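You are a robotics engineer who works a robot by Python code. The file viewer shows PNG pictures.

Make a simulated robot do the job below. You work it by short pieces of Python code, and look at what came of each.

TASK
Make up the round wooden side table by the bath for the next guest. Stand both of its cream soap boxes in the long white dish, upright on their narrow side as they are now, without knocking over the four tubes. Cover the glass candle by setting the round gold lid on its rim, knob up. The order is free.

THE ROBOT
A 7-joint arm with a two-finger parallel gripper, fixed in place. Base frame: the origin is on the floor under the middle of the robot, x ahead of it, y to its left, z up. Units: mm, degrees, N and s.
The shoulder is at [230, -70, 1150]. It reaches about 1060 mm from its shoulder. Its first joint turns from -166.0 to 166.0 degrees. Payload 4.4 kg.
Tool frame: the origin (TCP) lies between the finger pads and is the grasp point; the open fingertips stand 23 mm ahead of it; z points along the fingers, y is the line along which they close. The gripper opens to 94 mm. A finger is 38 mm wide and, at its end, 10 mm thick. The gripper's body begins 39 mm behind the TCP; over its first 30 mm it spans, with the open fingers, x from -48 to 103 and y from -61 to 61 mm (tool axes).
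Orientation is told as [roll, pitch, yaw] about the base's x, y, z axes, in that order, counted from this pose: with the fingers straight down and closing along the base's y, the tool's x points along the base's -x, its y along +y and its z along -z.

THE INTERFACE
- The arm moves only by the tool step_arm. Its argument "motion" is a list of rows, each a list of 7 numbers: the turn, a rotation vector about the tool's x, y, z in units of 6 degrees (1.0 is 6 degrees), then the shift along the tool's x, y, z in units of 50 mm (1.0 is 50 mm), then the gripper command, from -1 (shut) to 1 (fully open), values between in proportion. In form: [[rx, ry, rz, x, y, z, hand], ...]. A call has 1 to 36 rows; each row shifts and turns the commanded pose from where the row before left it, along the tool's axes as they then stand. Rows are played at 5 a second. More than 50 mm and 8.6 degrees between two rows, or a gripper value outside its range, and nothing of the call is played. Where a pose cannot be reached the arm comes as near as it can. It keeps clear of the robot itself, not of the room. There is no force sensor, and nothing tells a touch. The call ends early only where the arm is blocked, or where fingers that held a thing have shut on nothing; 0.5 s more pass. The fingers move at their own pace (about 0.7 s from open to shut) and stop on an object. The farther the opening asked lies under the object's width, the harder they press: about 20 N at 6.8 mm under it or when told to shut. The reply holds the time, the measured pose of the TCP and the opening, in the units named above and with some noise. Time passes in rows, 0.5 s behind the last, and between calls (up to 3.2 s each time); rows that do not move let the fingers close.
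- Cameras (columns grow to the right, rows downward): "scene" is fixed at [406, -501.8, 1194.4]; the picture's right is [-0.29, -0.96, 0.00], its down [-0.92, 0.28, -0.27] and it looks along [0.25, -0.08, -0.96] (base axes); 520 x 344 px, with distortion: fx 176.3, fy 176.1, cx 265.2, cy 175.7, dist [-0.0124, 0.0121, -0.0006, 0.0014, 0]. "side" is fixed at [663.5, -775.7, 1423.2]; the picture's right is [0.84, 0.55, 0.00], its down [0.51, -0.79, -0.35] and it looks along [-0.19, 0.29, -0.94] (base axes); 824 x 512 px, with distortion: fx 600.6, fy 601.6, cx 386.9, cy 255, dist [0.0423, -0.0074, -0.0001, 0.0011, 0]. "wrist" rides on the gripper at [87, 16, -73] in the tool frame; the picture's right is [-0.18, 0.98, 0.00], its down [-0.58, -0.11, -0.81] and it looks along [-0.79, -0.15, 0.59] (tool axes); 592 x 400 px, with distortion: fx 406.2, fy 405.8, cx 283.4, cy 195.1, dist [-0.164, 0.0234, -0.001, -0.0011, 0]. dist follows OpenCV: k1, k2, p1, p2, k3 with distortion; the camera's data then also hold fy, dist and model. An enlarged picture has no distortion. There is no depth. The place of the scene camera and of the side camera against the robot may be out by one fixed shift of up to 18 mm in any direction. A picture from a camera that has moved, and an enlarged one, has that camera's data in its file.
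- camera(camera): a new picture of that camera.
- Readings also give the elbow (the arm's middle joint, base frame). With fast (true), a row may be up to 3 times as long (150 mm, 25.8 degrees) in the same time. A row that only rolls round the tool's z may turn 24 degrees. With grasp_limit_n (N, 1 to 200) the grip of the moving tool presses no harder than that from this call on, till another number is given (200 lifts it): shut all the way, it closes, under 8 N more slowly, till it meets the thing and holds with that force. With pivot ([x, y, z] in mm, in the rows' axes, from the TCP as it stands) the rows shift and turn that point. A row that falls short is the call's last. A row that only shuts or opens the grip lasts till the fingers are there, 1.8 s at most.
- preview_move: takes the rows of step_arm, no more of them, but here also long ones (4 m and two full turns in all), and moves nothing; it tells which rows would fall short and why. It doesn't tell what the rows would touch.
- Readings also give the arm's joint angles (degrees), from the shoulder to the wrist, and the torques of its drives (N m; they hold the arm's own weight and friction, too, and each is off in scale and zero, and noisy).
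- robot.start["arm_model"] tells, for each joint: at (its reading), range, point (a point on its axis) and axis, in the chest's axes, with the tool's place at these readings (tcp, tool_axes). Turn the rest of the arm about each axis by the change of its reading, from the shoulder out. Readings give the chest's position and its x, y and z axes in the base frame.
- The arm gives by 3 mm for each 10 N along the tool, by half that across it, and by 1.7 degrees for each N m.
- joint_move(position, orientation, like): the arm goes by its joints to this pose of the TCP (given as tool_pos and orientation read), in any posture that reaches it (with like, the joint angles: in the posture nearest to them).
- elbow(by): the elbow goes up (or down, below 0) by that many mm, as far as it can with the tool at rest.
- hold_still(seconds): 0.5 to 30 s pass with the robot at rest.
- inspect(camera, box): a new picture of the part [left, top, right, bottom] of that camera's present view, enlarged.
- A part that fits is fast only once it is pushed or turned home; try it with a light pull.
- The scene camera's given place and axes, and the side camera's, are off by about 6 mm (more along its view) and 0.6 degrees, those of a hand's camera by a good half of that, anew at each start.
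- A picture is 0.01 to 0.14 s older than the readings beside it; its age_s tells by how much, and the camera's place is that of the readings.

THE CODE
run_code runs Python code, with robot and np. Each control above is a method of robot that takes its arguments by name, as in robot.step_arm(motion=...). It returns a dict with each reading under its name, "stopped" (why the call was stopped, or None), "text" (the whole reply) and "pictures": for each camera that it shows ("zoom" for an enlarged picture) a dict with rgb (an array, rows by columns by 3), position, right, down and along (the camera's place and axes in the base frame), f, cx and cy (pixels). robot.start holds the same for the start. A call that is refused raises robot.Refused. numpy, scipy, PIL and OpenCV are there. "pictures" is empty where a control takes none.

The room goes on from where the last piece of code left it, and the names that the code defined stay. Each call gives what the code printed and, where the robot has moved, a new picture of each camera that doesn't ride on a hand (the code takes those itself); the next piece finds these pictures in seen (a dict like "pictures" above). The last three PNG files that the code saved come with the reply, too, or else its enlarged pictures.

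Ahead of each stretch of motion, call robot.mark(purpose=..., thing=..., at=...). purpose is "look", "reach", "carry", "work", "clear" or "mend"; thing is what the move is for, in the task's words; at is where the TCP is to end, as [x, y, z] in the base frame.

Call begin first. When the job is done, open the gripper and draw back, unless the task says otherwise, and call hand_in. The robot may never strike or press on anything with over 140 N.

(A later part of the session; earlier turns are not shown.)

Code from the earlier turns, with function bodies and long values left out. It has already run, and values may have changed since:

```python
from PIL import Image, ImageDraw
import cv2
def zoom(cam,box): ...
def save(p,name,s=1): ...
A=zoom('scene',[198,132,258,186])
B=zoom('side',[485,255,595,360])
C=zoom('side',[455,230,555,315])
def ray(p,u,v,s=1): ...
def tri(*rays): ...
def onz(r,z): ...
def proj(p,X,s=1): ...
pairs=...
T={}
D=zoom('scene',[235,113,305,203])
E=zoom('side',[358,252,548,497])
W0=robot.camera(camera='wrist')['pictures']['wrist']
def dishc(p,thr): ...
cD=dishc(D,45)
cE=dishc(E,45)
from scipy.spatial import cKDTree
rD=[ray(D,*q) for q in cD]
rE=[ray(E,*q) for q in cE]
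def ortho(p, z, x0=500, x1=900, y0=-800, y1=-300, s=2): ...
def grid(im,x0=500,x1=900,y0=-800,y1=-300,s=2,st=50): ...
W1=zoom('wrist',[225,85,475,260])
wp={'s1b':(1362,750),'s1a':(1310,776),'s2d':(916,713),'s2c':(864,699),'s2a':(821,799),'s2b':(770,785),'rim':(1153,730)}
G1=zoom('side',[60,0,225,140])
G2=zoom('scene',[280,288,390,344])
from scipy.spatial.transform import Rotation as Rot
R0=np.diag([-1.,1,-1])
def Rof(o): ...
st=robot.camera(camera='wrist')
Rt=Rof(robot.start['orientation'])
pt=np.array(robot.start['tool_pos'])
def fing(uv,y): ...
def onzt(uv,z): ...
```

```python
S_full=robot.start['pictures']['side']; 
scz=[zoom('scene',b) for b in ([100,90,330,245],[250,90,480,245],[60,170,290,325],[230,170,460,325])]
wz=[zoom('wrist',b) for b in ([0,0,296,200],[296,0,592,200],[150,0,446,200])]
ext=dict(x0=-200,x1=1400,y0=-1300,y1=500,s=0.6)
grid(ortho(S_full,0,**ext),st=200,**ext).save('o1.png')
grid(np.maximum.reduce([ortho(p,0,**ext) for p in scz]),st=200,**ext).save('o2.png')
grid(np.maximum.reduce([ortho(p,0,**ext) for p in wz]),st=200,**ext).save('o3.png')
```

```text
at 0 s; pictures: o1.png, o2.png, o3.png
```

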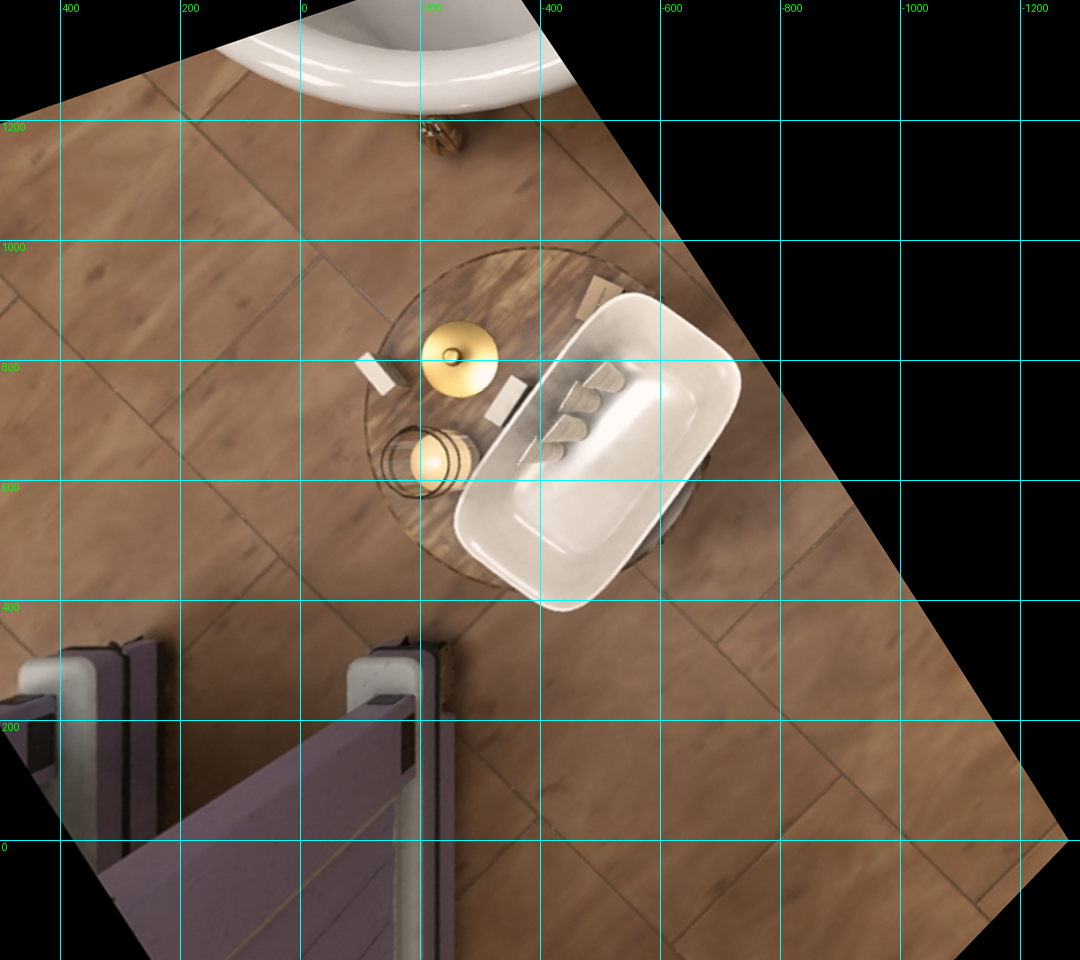

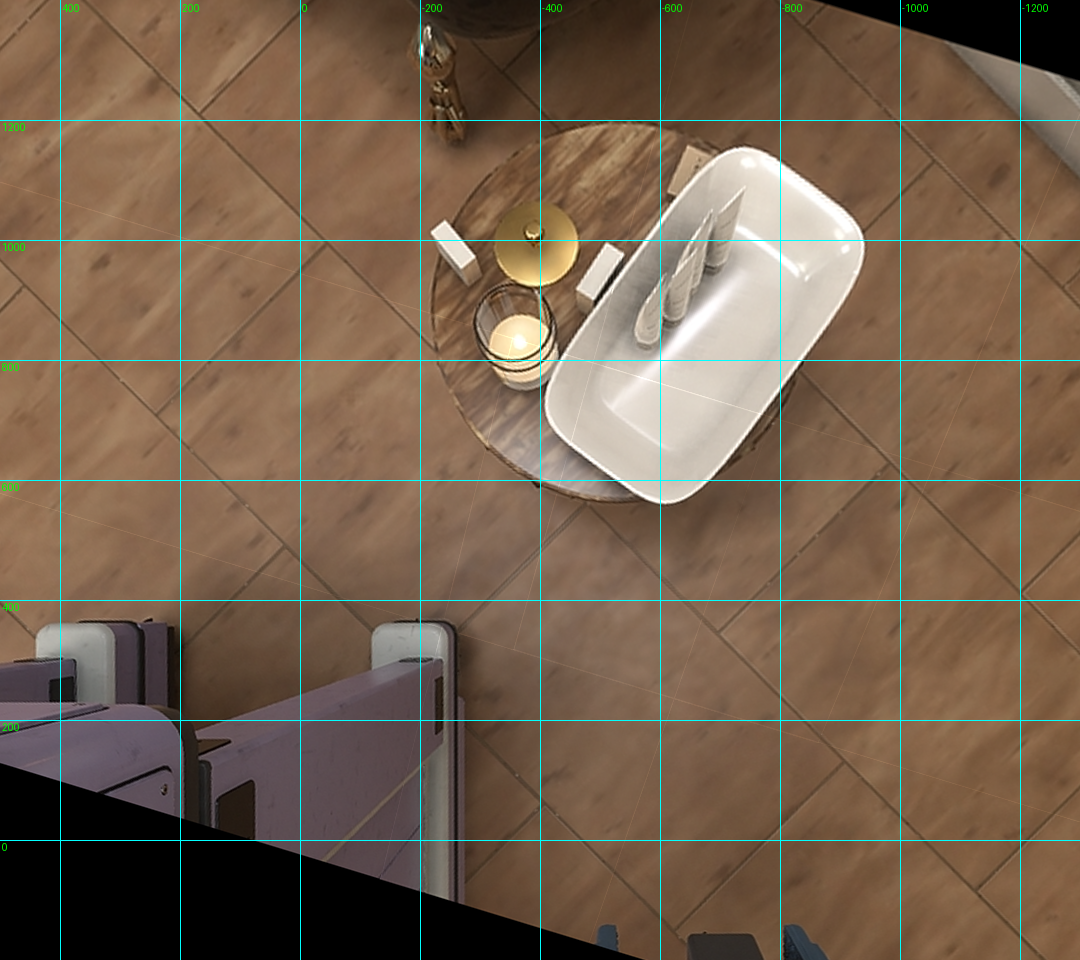

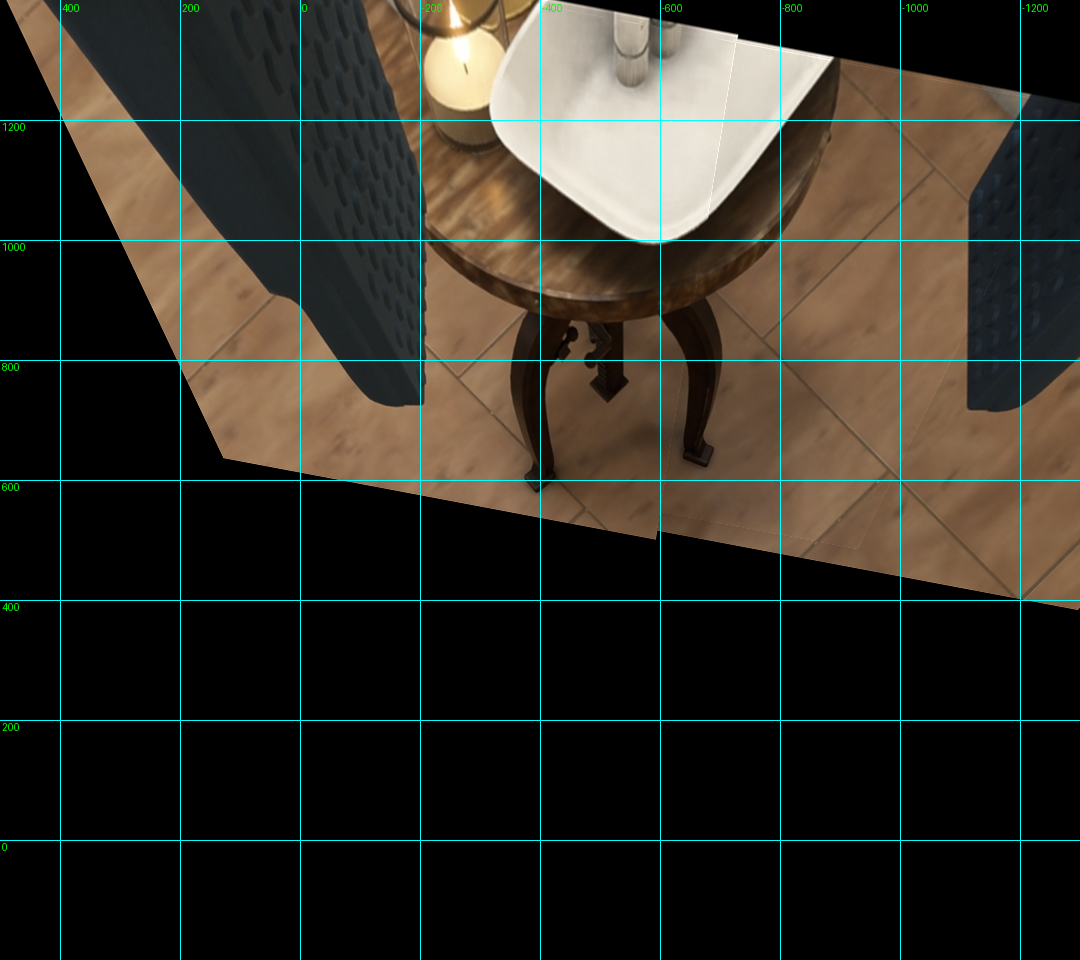

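```python
from scipy.optimize import least_squares
OBS=[]  # (cam, name, o, d, sigma_angle, frame)
FR={}   # frame id -> (tool pos, tool R)
Mw=np.array([W0['right'],W0['down'],W0['along']]).T
Mt=Rof([0,0,0]).T@Mw
def frame_from(reading): return np.array(reading['tool_pos'],float),Rof(reading['orientation'])
FR[0]=frame_from(robot.start)
def add(cam,name,p,uv,s=1,sig=None,fr=0):
    o,d=ray(p,*uv,s); OBS.append((cam,name,o,d,sig or max(2.0/(s*p['f']),0.0005),fr))
def addo(cam,name,p,uv):
    X=np.array([1400-uv[1]/0.6,500-uv[0]/0.6,0]);o=np.array(p['position']);d=(X-o)/np.linalg.norm(X-o);OBS.append((cam,name,o,d,0.0015,0))
for k,(a,b) in pairs.items():
    add('scene',k,A,a,2);add('side',k,B,b,1.5)
add('scene','rim',A,(509,449),2);add('side','rim',C,(597,278),1.5)
for k,(a,b) in {'t1far':((535,328),(927,356)),'t2far':((585,262),(942,459)),'t3far':((590,185),(1011,545)),'t4far':((646,121),(1019,655)),'t4near':((605,190),(990,551)),'cotton':((503,83),(1269,769)),'cotton2':((488,178),(1183,648))}.items():
    add('scene',k,D,a,2.5);add('side',k,E,b,2)
for k,uv in wp.items(): add('wrist',k,W1,uv,2.5)
for i,(a,b) in enumerate([((322,256),(326,244)),((151,425),(156,414)),((279,557),(284,546)),((716,644),(720,632)),((842,775),(845,764)),((671,944),(674,932)),((975,904),(976,891)),((18,296),(22,286)),((194,124),(200,113))]):
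    addo('side',f'F{i}',B,a);addo('scene',f'F{i}',A,b)
for i,(a,b) in enumerate([((934,169),(934,160)),((890,471),(889,463)),((1021,599),(1021,593))]):
    addo('wrist',f'Fg{i}',W0,a);addo('scene',f'Fg{i}',A,b)
# gripper points
for n,uv in {'G:s,-1,-a':(689,585),'G:s,-1,-b':(760,509),'G:s,-1,+a':(995,260),'G:t,-1,-1':(778,832),'G:t,-1,1':(1116,464)}.items(): add('side',n,G1,uv,1.8,sig=0.0008)
for n,uv in {'G:s,-1,-a':(875,455),'G:s,-1,+b':(460,609),'G:s,-1,+a':(338,656),'G:t,-1,-1':(737,274),'G:t,-1,1':(205,468)}.items(): add('scene',n,G2,uv,2.5,sig=0.0012)
for n,uv in {'G:s,1,-a':(102,622),'G:s,1,-b':(280,619),'G:s,1,+b':(838,586),'G:s,1,+a':(1077,559)}.items(): add('wrist',n,W0,uv,2,sig=0.004)
for n,uv in {'G:t,1,-1':(248,180),'G:t,-1,-1':(342,335),'G:t,1,1':(922,80),'G:t,-1,1':(892,265)}.items(): add('wrist',n,W0,uv,2,sig=0.006)
OPEN={0:93.9}
def BA(verbose=True):
    names=sorted({o[1] for o in OBS if not o[1].startswith('G:')})
    names=[n for n in names if sum(o[1]==n for o in OBS)>1]
    frs=sorted(FR)
    X0=np.array([tri(*[(o[2],o[3]) for o in OBS if o[1]==n])[0] for n in names])
    g0=np.array([26,-48,38,20,19,0.5,23.])
    nb=21+7+6*len(frs)
    x0=np.concatenate([np.zeros(21),g0,np.zeros(6*len(frs)),X0.ravel()])
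    idx={n:i for i,n in enumerate(names)}
    obs=[o for o in OBS if o[1] in idx or o[1].startswith('G:')]
    def mk(x):
        rv=lambda v:Rot.from_rotvec(np.radians(v)).as_matrix()
        c={'scene':(x[0:3]+x[18:21],rv(x[3:6])),'side':(x[6:9]+x[18:21],rv(x[9:12])),'wrist':(x[12:15],rv(x[15:18]))}
        c['fr']={f:(x[28+6*i:31+6*i],rv(x[31+6*i:34+6*i])) for i,f in enumerate(frs)}
        return c
    def res(x,detail=False):
        c=mk(x);g=x[21:28];P=x[nb:].reshape(-1,3);r=[];det=[]
        for cam,n,o,d,sg,fr in obs:
            o2,d2=corr(c,cam,o,d,fr)
            if n.startswith('G:'):
                t,a,b=n[2:].split(',')
                if t=='s': q=np.array([int(a)*g[0],(1 if b[0]=='+' else -1)*(g[2] if b[1]=='a' else g[3]),g[1]])
                else: q=np.array([int(a)*g[4],int(b)*(OPEN[fr]/2+g[5]),g[6]])
                p,R=FR[fr];dp,dR=c['fr'][fr];X=p+dp+dR@R@q
            else: X=P[idx[n]]
            v=X-o2;L=np.linalg.norm(v);e=(v/L-d2);r.append(e/sg);det.append((cam,n,fr,e*L,np.linalg.norm(e)/sg))
        if detail: return det
        r+= [x[0:3]/4,x[3:6]/0.4,x[6:9]/4,x[9:12]/0.4,x[12:15]/2.5,x[15:18]/0.25,x[18:21]/8,(g-g0)/np.array([10,10,10,10,.5,.7,.5])]
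        for i in range(len(frs)): r+=[x[28+6*i:31+6*i]/0.8,x[31+6*i:34+6*i]/0.15]
        r.append(np.array([P[idx[n],2]/1.5 for n in names if n.startswith('F')]))
        return np.concatenate(r)
    s=least_squares(res,x0,loss='soft_l1',f_scale=2)
    cov=np.linalg.inv(s.jac.T@s.jac);sd=np.sqrt(np.diag(cov))
    x=s.x;P={n:x[nb+3*i:nb+3*i+3] for n,i in idx.items()}
    if verbose:
        with np.printoptions(precision=2):
            print('cost',s.cost,'\nscene',x[:6],'\nside',x[6:12],'\nwrist',x[12:18],'\nshift',x[18:21],'\ng',x[21:28],'\nfr',x[28:nb].reshape(-1,6))
        for n,i in idx.items():
            if not n.startswith(('F','_')): print(n,P[n],sd[nb+3*i:nb+3*i+3])
        for d in res(x,True):
            if d[4]>2.5: print('  out',d)
    return mk(x),P
def corr(c,cam,o,d,fr=0):
    dp,dR=c[cam]
    if cam!='wrist': return o+dp,dR@d
    p,R=FR[fr];fp,fR=c['fr'].get(fr,(np.zeros(3),np.eye(3)))
    return p+fp+fR@(o-p+R@dp),fR@R@dR@R.T@d
CAL,P=BA()
```

```text
cost 15.51496219932357 
scene [-2.07  1.46  2.89 -0.09  0.3   0.01] 
side [ 2.65 -2.49 -2.37 -0.16 -0.27  0.06] 
wrist [-4.03 -3.95  0.56  0.17  0.04 -0.18] 
shift [ 2.07 -3.87  1.77] 
g [ 26.27 -48.32  39.55  21.78  18.6    1.11  23.  ] 
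fr [[-0.02  0.04 -0.05 -0.07 -0.01 -0.01]]
cotton [ 859.6 -592.8  469.5] [3.9 2.5 3.6]
cotton2 [ 813.3 -571.7  467.9] [3.7 2.4 3.5]
flame [ 651.1 -425.6  495. ] [2.9 2.1 2.7]
knobtop [ 766.7 -438.4  485. ] [3.5 2.3 2.9]
lidc [ 767.9 -438.2  452.4] [3.5 2.3 3. ]
rim [ 651.1 -425.6  547. ] [2.9 1.9 2. ]
s1a [ 770.9 -353.   495.1] [3.5 2.4 2.4]
s1b [ 759.3 -338.5  494.3] [3.5 2.4 2.4]
s1c [ 723.7 -368.   494.2] [3.3 2.3 2.8]
s1c_bot [ 724.3 -367.8  450.6] [3.3 2.4 3. ]
s1d [ 735.3 -382.3  493.2] [3.3 2.3 2.8]
s1d_bot [ 736.1 -381.6  451.1] [3.4 2.4 3. ]
s2a [ 745.3 -510.9  502.7] [3.3 2.1 2.2]
s2b [ 734.7 -528.1  501.7] [3.3 2.1 2.2]
s2c [ 689.9 -498.2  501.8] [3.1 2.  2.1]
s2d [ 700.9 -481.4  501.8] [3.1 2.  2.1]
t1far [ 678.1 -560.6  588.3] [3.  1.9 2.7]
t2far [ 699.6 -587.6  587.7] [3.1 1.9 2.8]
t3far [ 732.7 -599.3  585.8] [3.3 2.  2.8]
t4far [ 751.9 -629.   588.7] [3.4 2.1 2.8]
t4near [ 728.  -604.7  586.6] [3.3 2.  2.8]
at 0 s; pictures: none, as the robot has not moved
```

```python
def fix(p,cam,fr=0):
    q=dict(p)
    for k in ('right','down','along'):
        o,q[k]=corr(CAL,cam,np.array(p['position'],float),np.array(p[k],float),fr)
    q['position']=o;return q
Dc,Ec=fix(D,'scene'),fix(E,'side');W1c=fix(W1,'wrist')
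cW=dishc(W1,45)
rD=[ray(Dc,*q) for q in cD];rE=[ray(Ec,*q) for q in cE];rW=[ray(W1c,*q) for q in cW]
for z in range(485,530,3):
    a=np.array([onz(r,z) for r in rD]);b=np.array([onz(r,z) for r in rE]);c=np.array([onz(r,z) for r in rW])
    print(z,round(np.median(cKDTree(b).query(a)[0]),2),round(np.median(cKDTree(b).query(c)[0]),2))
ex=dict(x0=470,x1=890,y0=-790,y1=-320,s=2.2)
grid(ortho(Ec,508,**ex),**ex).save('oE.png');grid(ortho(Dc,457,**ex),**ex).save('oD.png');grid(ortho(Ec,457,**ex),**ex).save('oE2.png')
G1c,G2c=fix(G1,'side'),fix(G2,'scene')
for n,(a,b) in {'box top -y':((812,405),(748,482)),'box top +y':((925,280),(540,560)),'box bot -y':((882,538),(645,349)),'box bot +y':((995,420),(453,418)),'rail bot -y':((678,645),(897,412)),'rail bot +y':((1035,265),(276,641)),'purple top -y':((555,465),(1085,620))}.items():
    x,e=tri(ray(G1c,*a,1.8),ray(G2c,*b,2.5));print(n,Rt.T@(x-pt),np.array(e))
# tube bases
for n,(a,b,c) in {'t1':((532,494),None,(670,558)),'t2':((577,432),None,(597,610)),'t4':((628,306),None,(492,716))}.items():
    print(n,tri(ray(Dc,*a,2.5),ray(W1c,*c,2.5)))
```

```text
485 2.13 19.41
488 1.87 18.48
491 1.68 17.77
494 1.56 15.08
497 1.37 13.53
500 0.98 13.37
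503 0.85 12.9
506 0.63 14.92
509 0.57 16.47
512 1.11 17.6
515 1.54 17.82
518 1.9 20.06
521 2.22 22.57
524 2.53 25.81
527 2.93 29.66
box top -y [-46.  -13.6 -81.2] [0. 0.]
box top +y [-46.6  14.3 -82.5] [0.1 0.1]
box bot -y [-46.3 -14.3 -47.2] [0.3 0.3]
box bot +y [-46.5  14.5 -46.8] [0.2 0.2]
rail bot -y [-25.7 -46.8 -40.3] [0.1 0.1]
rail bot +y [-25.2  46.8 -38.6] [0. 0.]
purple top -y [-23.1 -45.9 -85.4] [0. 0.]
t1 (array([ 654.3, -549.5,  466.6]), [2.200386536347222, 2.2003865363471746])
t2 (array([ 676.9, -575.9,  466.9]), [0.35482708481917036, 0.35482708481914454])
t4 (array([ 730.3, -616.8,  467.1]), [0.161799519859359, 0.1617995198595009])
at 0 s; pictures: oE.png, oD.png, oE2.png
```

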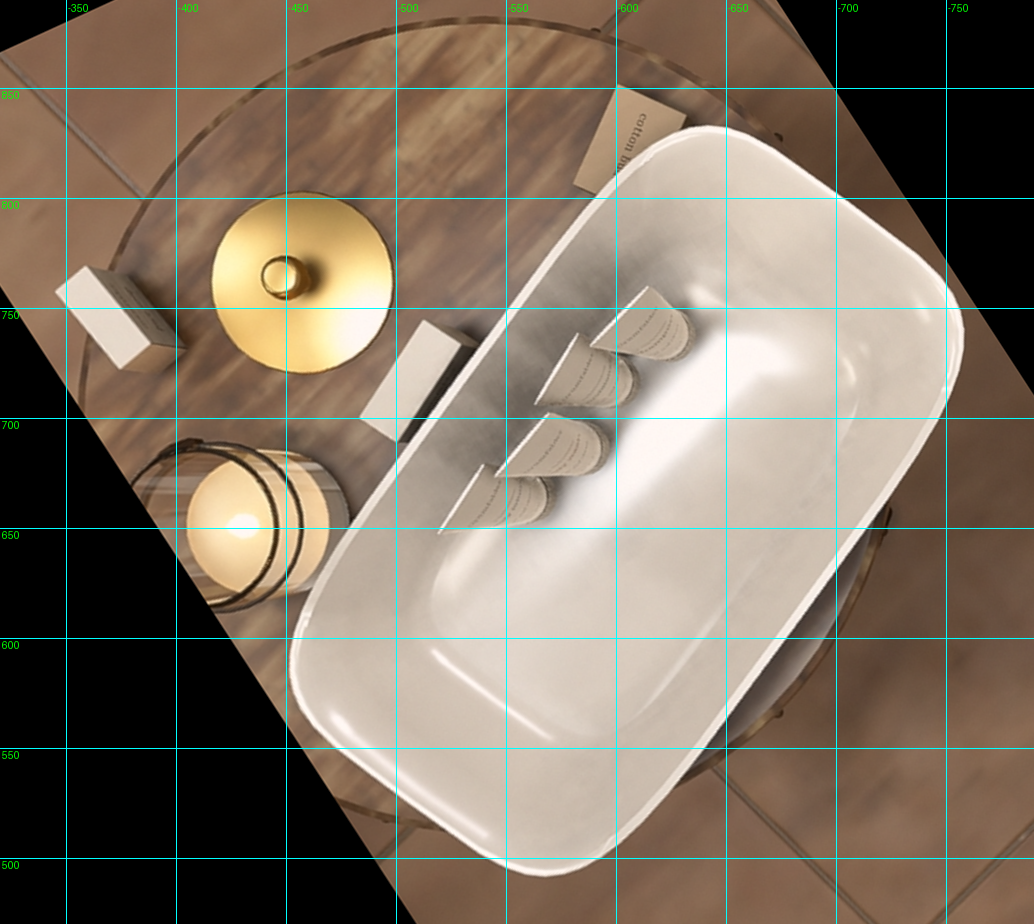

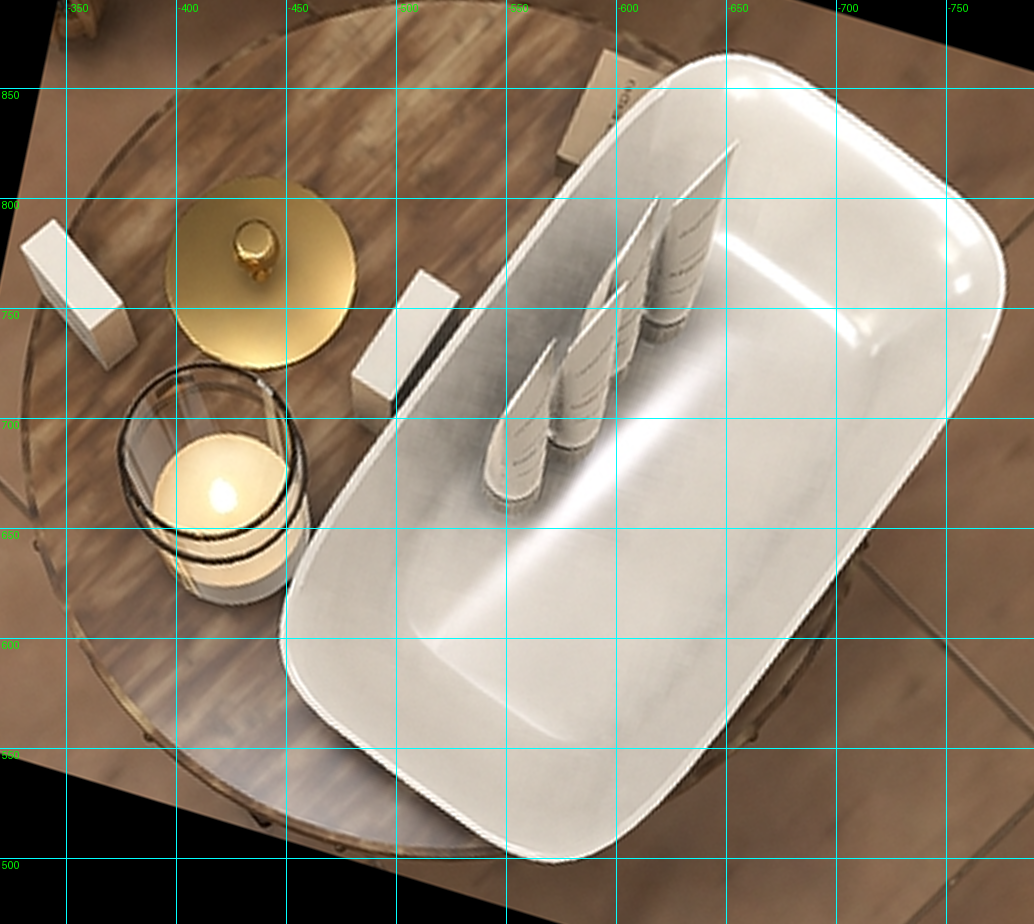

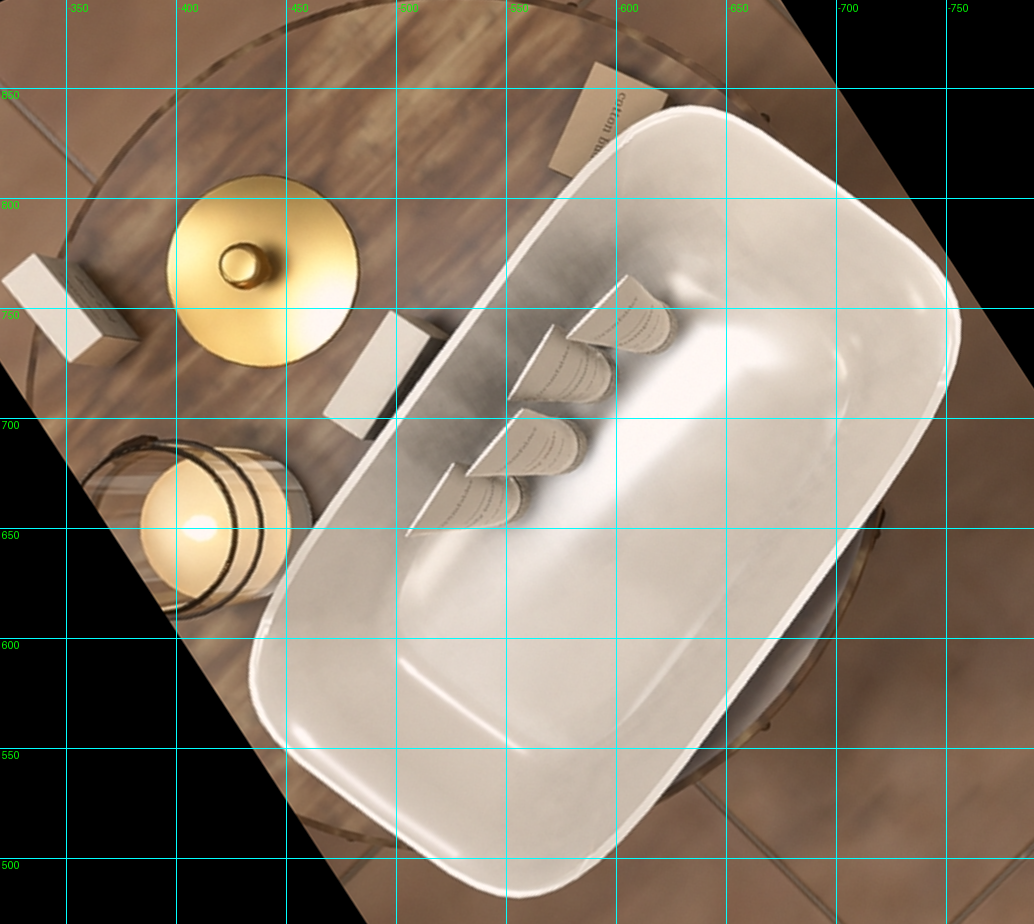

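```python
from scipy.spatial.transform import Slerp
CMD={'p':np.array([197.4,-561.3,813.5]),'R':Rof([0,0,0]),'g':1.0}
def gval(mm): return float(np.clip(mm/47-1,-1,1))
def bez(pts,n=400):
    pts=np.array(pts,float);t=np.linspace(0,1,n)[:,None];from math import comb
    k=len(pts)-1;return sum(comb(k,i)*t**i*(1-t)**(k-i)*pts[i] for i in range(k+1))
def prof(n,ra=0.3,rb=0.35):
    t=(np.arange(1000)+.5)/1000;v=np.minimum(1,np.minimum(t/ra,(1-t)/rb));v=np.sin(v*np.pi/2)
    s=np.concatenate([[0],np.cumsum(v)]);s/=s[-1];return np.interp(np.arange(1,n+1)/n,np.linspace(0,1,1001),s)
def plan(path,ori,n,g=None,rwin=(0,1),gwin=(0,1),**kw):
    path=np.array(path,float);L=np.concatenate([[0],np.cumsum(np.linalg.norm(np.diff(path,axis=0),axis=1))]);L/=L[-1]
    R1=CMD['R'] if ori is None else Rof(ori);sl=Slerp([0,1],Rot.from_matrix([CMD['R'],R1]));g=CMD['g'] if g is None else g
    out=[]
    for s in prof(n,**kw):
        p=np.array([np.interp(s,L,path[:,i]) for i in range(3)])
        w=np.clip((s-rwin[0])/(rwin[1]-rwin[0]),0,1);wg=np.clip((s-gwin[0])/(gwin[1]-gwin[0]),0,1)
        out.append((p,sl(w).as_matrix(),CMD['g']+(g-CMD['g'])*wg))
    return out
def rows(poses):
    p,R=CMD['p'],CMD['R'];rs=[]
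    for q,Q,g in poses:
        rv=np.degrees(Rot.from_matrix(R.T@Q).as_rotvec());rs.append([*map(float,rv/6),*map(float,R.T@(q-p)/50),float(g)]);p,R=q,Q
    a=np.array(rs);print('rows',len(rs),'max step',round(50*np.linalg.norm(a[:,3:6],axis=1).max(),1),'max turn',round(6*np.linalg.norm(a[:,:3],axis=1).max(),1))
    return rs
def go(poses,**kw):
    r=robot.step_arm(motion=rows(poses),**kw)
    CMD['p'],CMD['R'],CMD['g']=poses[-1];print(r['text'],'\nstopped',r['stopped'],'cmd',CMD['p']);return r
h1=np.array([747,-360.5,548.])
path=bez([CMD['p'],[520,-430,790],[747,-350,740],h1])
pl=plan(path,[0,0,-50.4],22,g=gval(72),rwin=(0,0.92),gwin=(0.3,0.8))
for p,_,_ in pl[::2]: print(p)
print(robot.preview_move(motion=rows(pl)))
```

```text
[ 202.  -559.4  813.2]
[ 237.2 -545.2  810.4]
[ 299.7 -520.1  804.7]
[ 375.8 -490.   795.7]
[ 453.1 -460.1  783.1]
[ 529.7 -431.1  765.3]
[ 604.4 -403.7  739.2]
[ 673.6 -379.6  699. ]
[ 723.9 -363.9  641.8]
[ 743.9 -359.6  585.1]
[ 747.  -360.3  552.3]
rows 22 max step 41.9 max turn 3.3
{'stopped': None, 'text': 'every row is in reach', 'every row is in reach': '', 'pictures': {}}
at 0 s; pictures: scene, side
```

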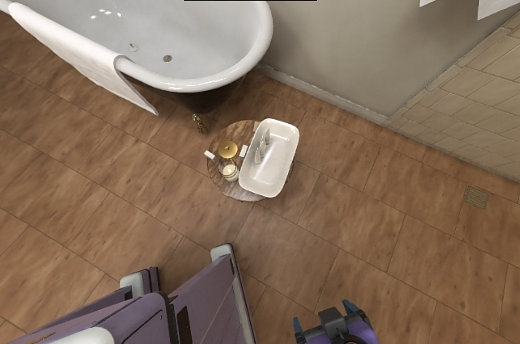

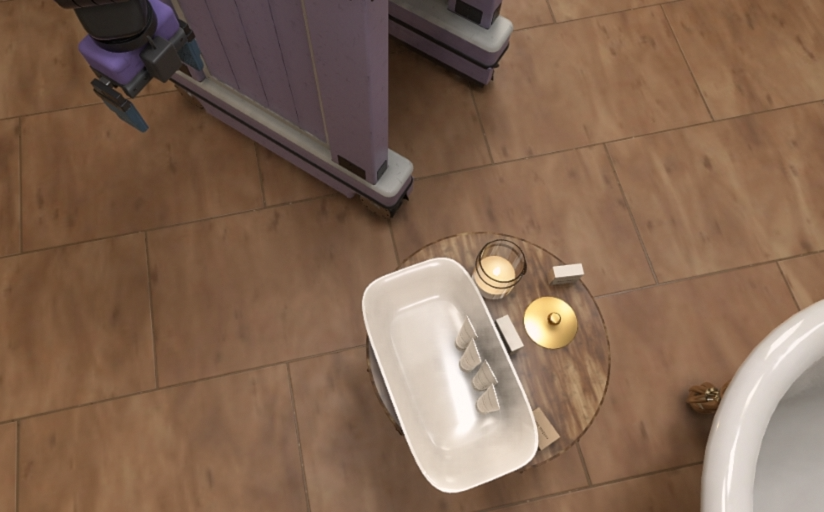

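```python
robot.mark(purpose='reach',thing='first cream soap box (face soap)',at=[747,-360.5,490])
r=go(pl)
def snap(fr):
    r=robot.camera(camera='wrist');w=r['pictures']['wrist']
    R=np.array([w['right'],w['down'],w['along']]).T@np.linalg.inv(Mt);R=Rot.from_matrix(R).as_matrix()
    p=w['position']-R@np.array([87,16,-73.])
    with np.printoptions(precision=2): print('from cam',p,Rot.from_matrix(R@R0.T).as_euler('xyz',degrees=True))
    return w,p,R
w1,p1,R1=snap(1);r1=r
save(w1,'w1.png',2.5)
```

```text
rows 22 max step 41.9 max turn 3.3
time_s: 5.5
tool_pos: [747.3, -359.4, 550.3]
orientation: [0.2, -0.2, -50.3]
opening: 70.7
joint angles: [28.8, 87.8, -0.6, 80.8, 3.7, 11.2, 17.9]
joint torques: [0.93, -25.33, -0.85, -4.67, -0.22, -0.43, 0.13]
elbow: [641.1, -293.5, 1126.8]
joints allow a turn about the tool's z of: [200.0, -250.0]
chest position: [231.4, -0.1, 1149.4]
chest axes: [[1.0, 0.0, -0.0015], [0.0, 1.0, 0.0008], [0.0015, -0.0008, 1.0]] 
stopped None cmd [ 747.  -360.5  548. ]
from cam [ 746.77 -357.83  548.64] [  0.04  -0.03 -50.26]
at 6 s; pictures: scene, side, w1.png
```

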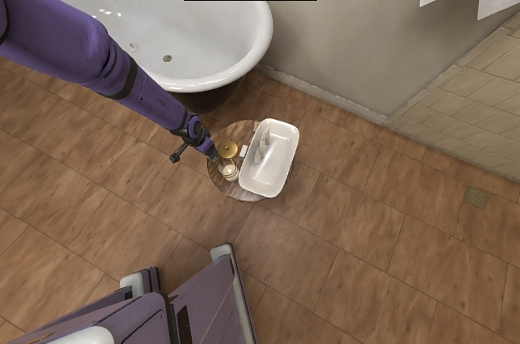

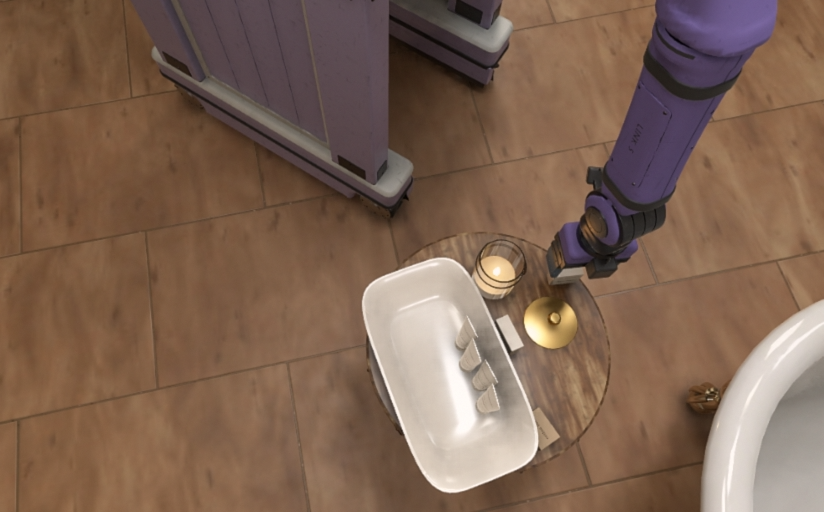

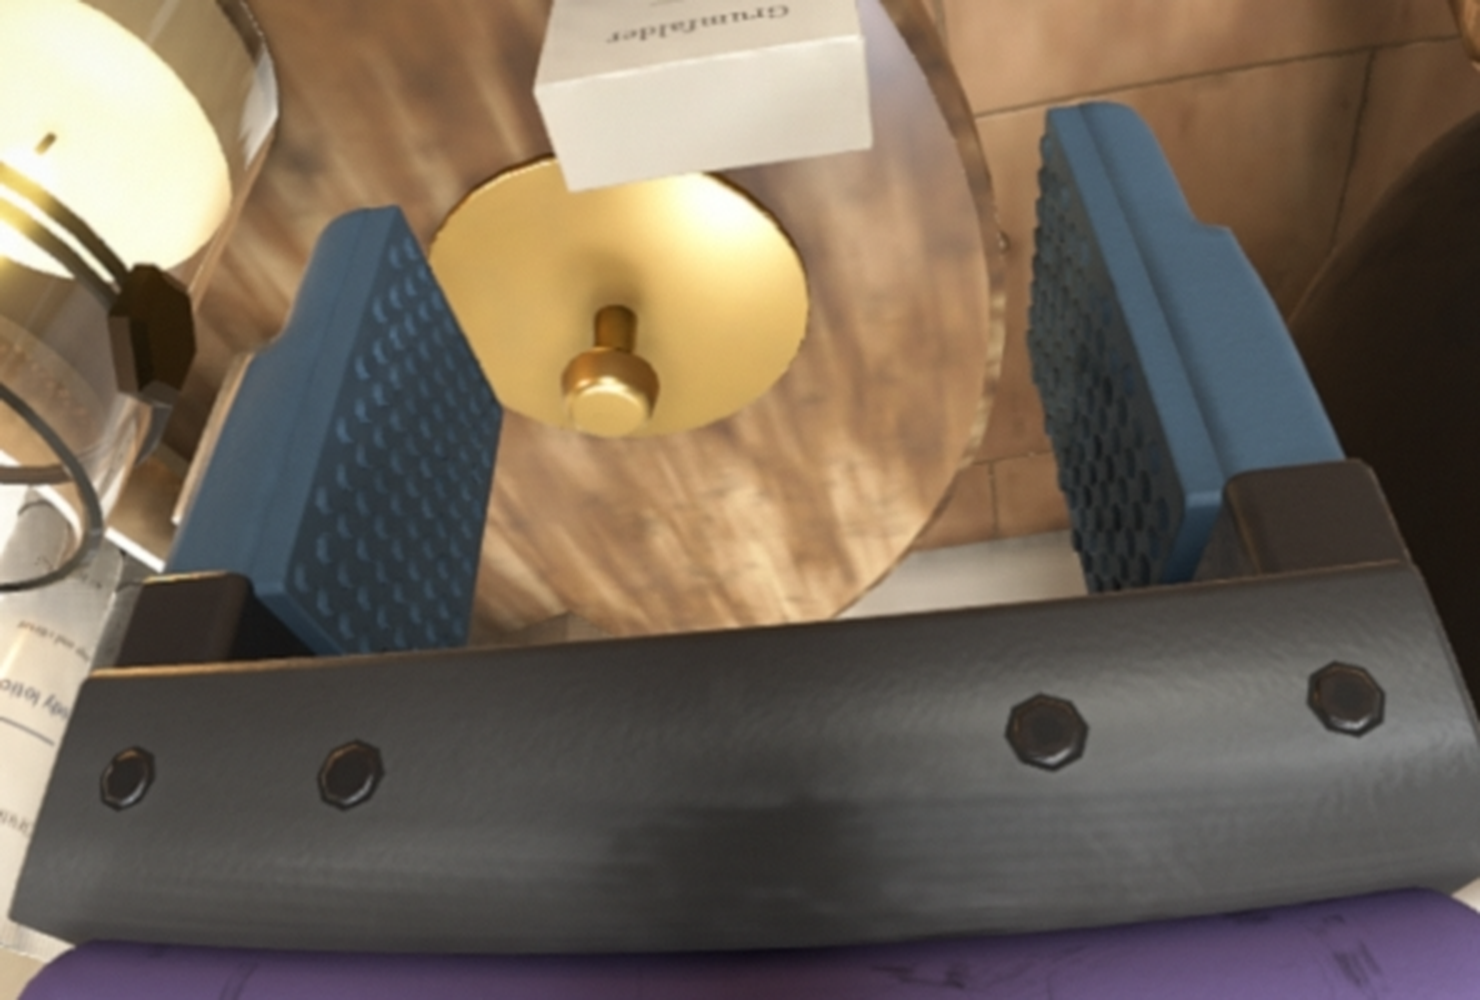

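```python
for i in range(3): snap(1)
H1=zoom('side',[535,215,640,295]);H2=zoom('scene',[170,115,235,175])
save(H1,'H1.png',1.8);save(H2,'H2.png',2.5)
FR[1]=((p1+np.array(r1['tool_pos']))/2,R1);OPEN[1]=71.5
w1c=fix(w1,'wrist',1)
for n in ('s1a','s1b','s1c','s1d','knobtop'): print(n,proj(w1c,P[n],2.5))
p,R=FR[1]
for n,q in {'s-a':[-26.3,-39.5,-48.3],'s-b':[-26.3,-21.8,-48.3],'s+a':[-26.3,39.5,-48.3],'t--':[-18.6,-36.8,23],'t+-':[18.6,-36.8,23],'t-+':[-18.6,36.8,23],'t++':[18.6,36.8,23]}.items():
    print(n,proj(fix(H1,'side'),p+R@q,1.8),proj(fix(H2,'scene'),p+R@q,2.5))
```

```text
from cam [ 746.77 -357.83  548.64] [  0.04  -0.03 -50.26]
from cam [ 746.77 -357.83  548.64] [  0.04  -0.03 -50.26]
from cam [ 746.77 -357.83  548.64] [  0.04  -0.03 -50.26]
s1a [[889.9 171.1]]
s1b [[884.   58.1]]
s1c [[557.5 109. ]]
s1d [[591.  205.6]]
knobtop [[621.4 428.3]]
s-a [[501.2 594.7]] [[807.3 421.1]]
s-b [[639.4 579.4]] [[753.1 386.6]]
s+a [[1116.3  526.3]] [[568.4 268.9]]
t-- [[360.7 708.9]] [[853.7 545.6]]
t+- [[303.9 452.8]] [[773.2 648.3]]
t-+ [[892.  649.5]] [[650.8 415. ]]
t++ [[828.4 395. ]] [[569.1 514.8]]
at 6 s; pictures: H1.png, H2.png
```

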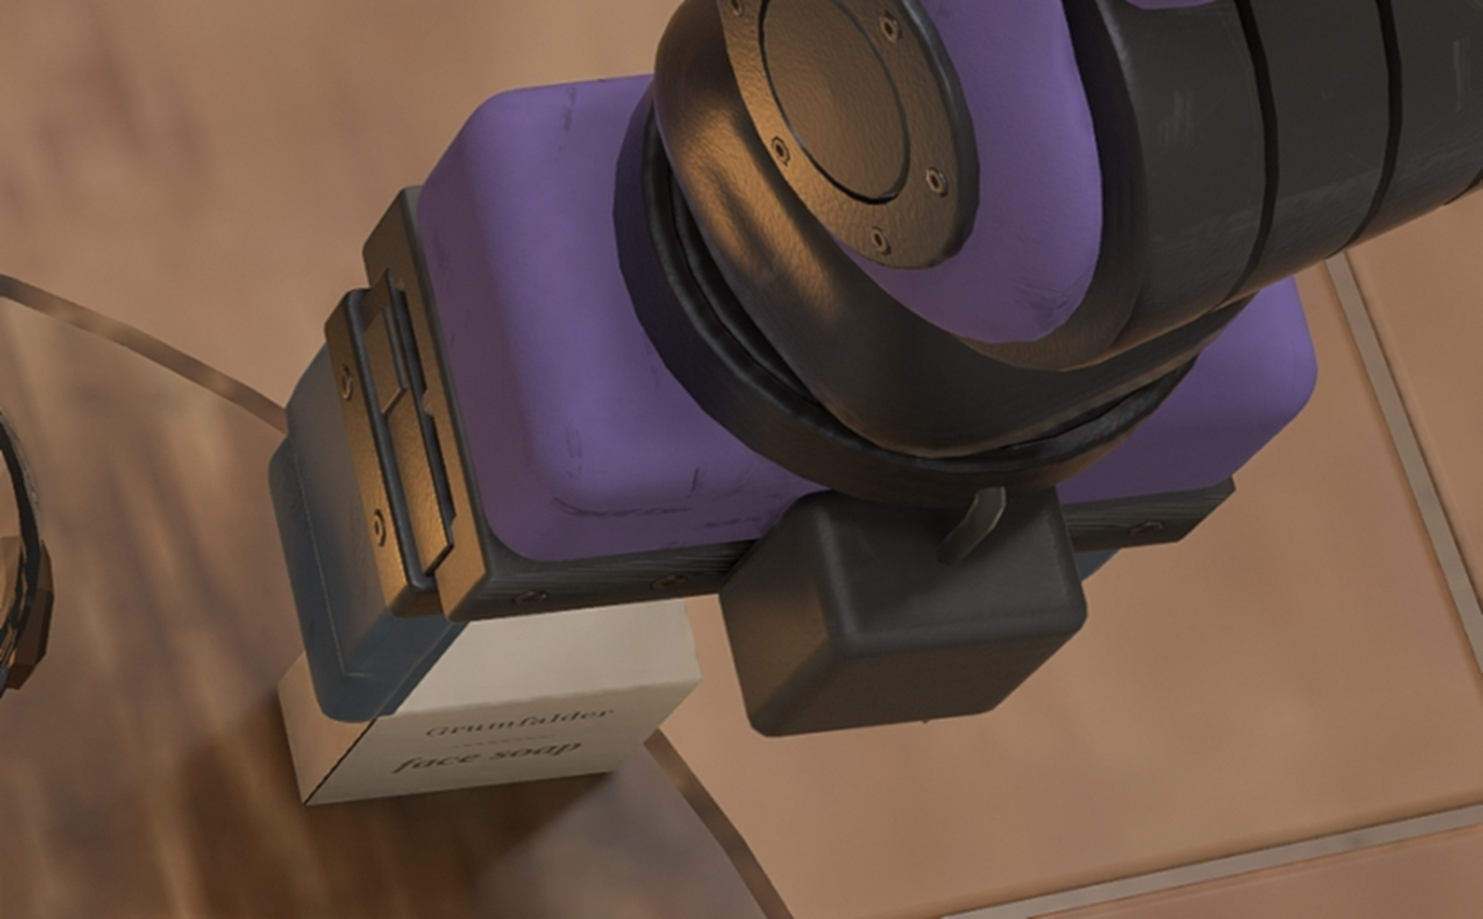

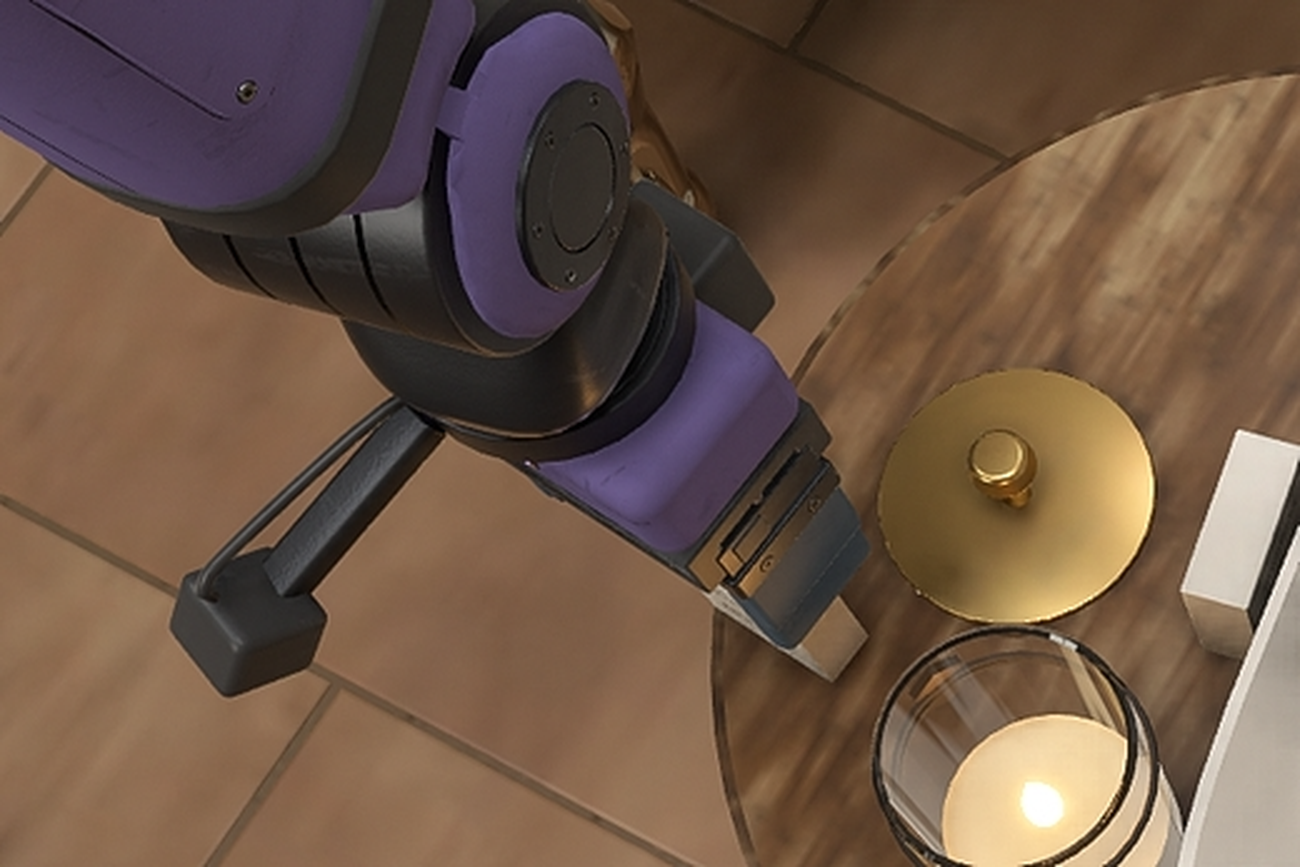

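```python
def campose(w):
    R=np.array([w['right'],w['down'],w['along']]).T@np.linalg.inv(Mt);R=Rot.from_matrix(R).as_matrix()
    return w['position']-R@np.array([87,16,-73.]),R
def rebase(w,fr):
    p,R=FR[fr];q=dict(w);M=R@Mt;q['right'],q['down'],q['along']=M.T;q['position']=p+R@np.array([87,16,-73.]);return q
def setframe(fr,w,r):
    p,R=campose(w);FR[fr]=((p+np.array(r['tool_pos']))/2,Rot.from_matrix([R,Rof(r['orientation'])]).mean().as_matrix());OPEN[fr]=r['opening']
p0c,R0c=campose(W0);setframe(0,W0,robot.start)
OBS=[(c,n,FR[0][0]+FR[0][1]@np.array([87,16,-73.]),FR[0][1]@R0c.T@d,s,f) if c=='wrist' else (c,n,o,d,s,f) for c,n,o,d,s,f in OBS]
setframe(1,w1,r1);w1=rebase(w1,1)
for n,uv in {'s1a':(873,148),'s1b':(864,36),'s1c':(534,89),'s1d':(569,191),'knobtop':(609,408)}.items(): add('wrist',n,w1,uv,2.5,sig=0.0025,fr=1)
for n,uv in {'G:t,1,-1':(399,206),'G:t,-1,-1':(503,407),'G:t,1,1':(1047,110),'G:t,-1,1':(1028,340)}.items(): add('wrist',n,w1,uv,2.5,sig=0.006,fr=1)
for n,uv in {'G:s,-1,-a':(529,598),'G:s,-1,-b':(668,583),'G:s,-1,+a':(1147,528),'G:t,-1,-1':(394,714)}.items(): add('side',n,H1,uv,1.8,sig=0.0005,fr=1)
CAL,P=BA()
print(FR[1][0])
```

```text
cost 18.406441449847975 
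scene [-1.99  0.98  2.93 -0.08  0.43  0.03] 
side [ 2.37 -1.86 -3.35 -0.17 -0.14  0.06] 
wrist [-4.47 -3.54  2.28  0.27  0.17 -0.15] 
shift [ 1.36 -3.43 -1.37] 
g [ 25.94 -48.21  39.38  21.69  18.28   0.89  22.91] 
fr [[-0.26  0.1  -0.31 -0.04  0.06  0.01]
 [ 0.25 -0.06  0.32 -0.04  0.    0.03]]
cotton [ 856.1 -592.4  467.3] [1.5 1.2 3. ]
cotton2 [ 810.  -571.4  465.7] [1.4 1.1 3. ]
flame [ 648.2 -425.7  493.2] [0.9 1.  2.1]
knobtop [ 763.8 -438.   481.4] [0.9 0.9 1.2]
lidc [ 764.7 -438.2  450.4] [1.1 1.1 2.3]
rim [ 648.3 -425.7  545.2] [0.9 0.8 1.2]
s1a [ 768.  -352.9  492.5] [0.9 0.9 1.2]
s1b [ 756.3 -338.7  492.1] [0.9 0.9 1.2]
s1c [ 720.5 -368.2  492.4] [0.9 0.9 1.2]
s1c_bot [ 721.2 -368.   448.7] [1.  1.2 2.4]
s1d [ 732.1 -382.7  491.9] [0.9 0.9 1.2]
s1d_bot [ 732.8 -381.7  449.1] [1.  1.2 2.4]
s2a [ 742.1 -510.7  500.7] [1.  0.9 1.4]
s2b [ 731.6 -527.8  499.8] [1.  0.9 1.4]
s2c [ 686.9 -498.1  500. ] [0.9 0.9 1.3]
s2d [ 697.8 -481.3  499.9] [0.9 0.9 1.3]
t1far [ 675.3 -560.3  586.3] [1.  0.9 2.3]
t2far [ 696.8 -587.2  585.7] [1.1 0.9 2.3]
t3far [ 729.7 -598.9  583.6] [1.2 1.  2.3]
t4far [ 748.9 -628.5  586.5] [1.2 1.  2.3]
t4near [ 725.1 -604.3  584.4] [1.2 1.  2.3]
[ 747.  -358.6  549.5]
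at 6 s; pictures: none, as the robot has not moved
```

```python
CMD['p']=np.array([747,-359.0,549.2])   # best estimate of the present aim
g1=np.array([744.2,-360.6,490.])
robot.mark(purpose='reach',thing='first cream soap box (face soap)',at=g1.tolist())
pl=plan(bez([CMD['p'],g1+[0,0,40],g1]),None,5)
pl.append((pl[-1][0],pl[-1][1],-1.0))
r2=go(pl,grasp_limit_n=15)
w2,p2,R2=snap(2);save(w2,'w2.png',2.5)
```

```text
rows 6 max step 15.5 max turn 0.0
time_s: 8.1
tool_pos: [744.8, -361.7, 490.9]
orientation: [-0.1, 0.3, -50.3]
opening: 46.6
joint angles: [29.1, 95.4, -0.7, 72.0, 3.7, 12.8, 17.6]
joint torques: [1.31, -24.24, -0.68, -3.64, -0.35, -0.11, 0.03]
elbow: [630.6, -295.6, 1065.4]
joints allow a turn about the tool's z of: [200.0, -240.0]
chest position: [231.4, -0.1, 1149.4]
chest axes: [[1.0, 0.0, -0.0015], [0.0, 1.0, 0.0008], [0.0015, -0.0008, 1.0]] 
stopped None cmd [ 744.2 -360.6  490. ]
from cam [ 745.04 -362.58  488.84] [ -0.01   0.24 -50.23]
at 8 s; pictures: scene, side, w2.png
```

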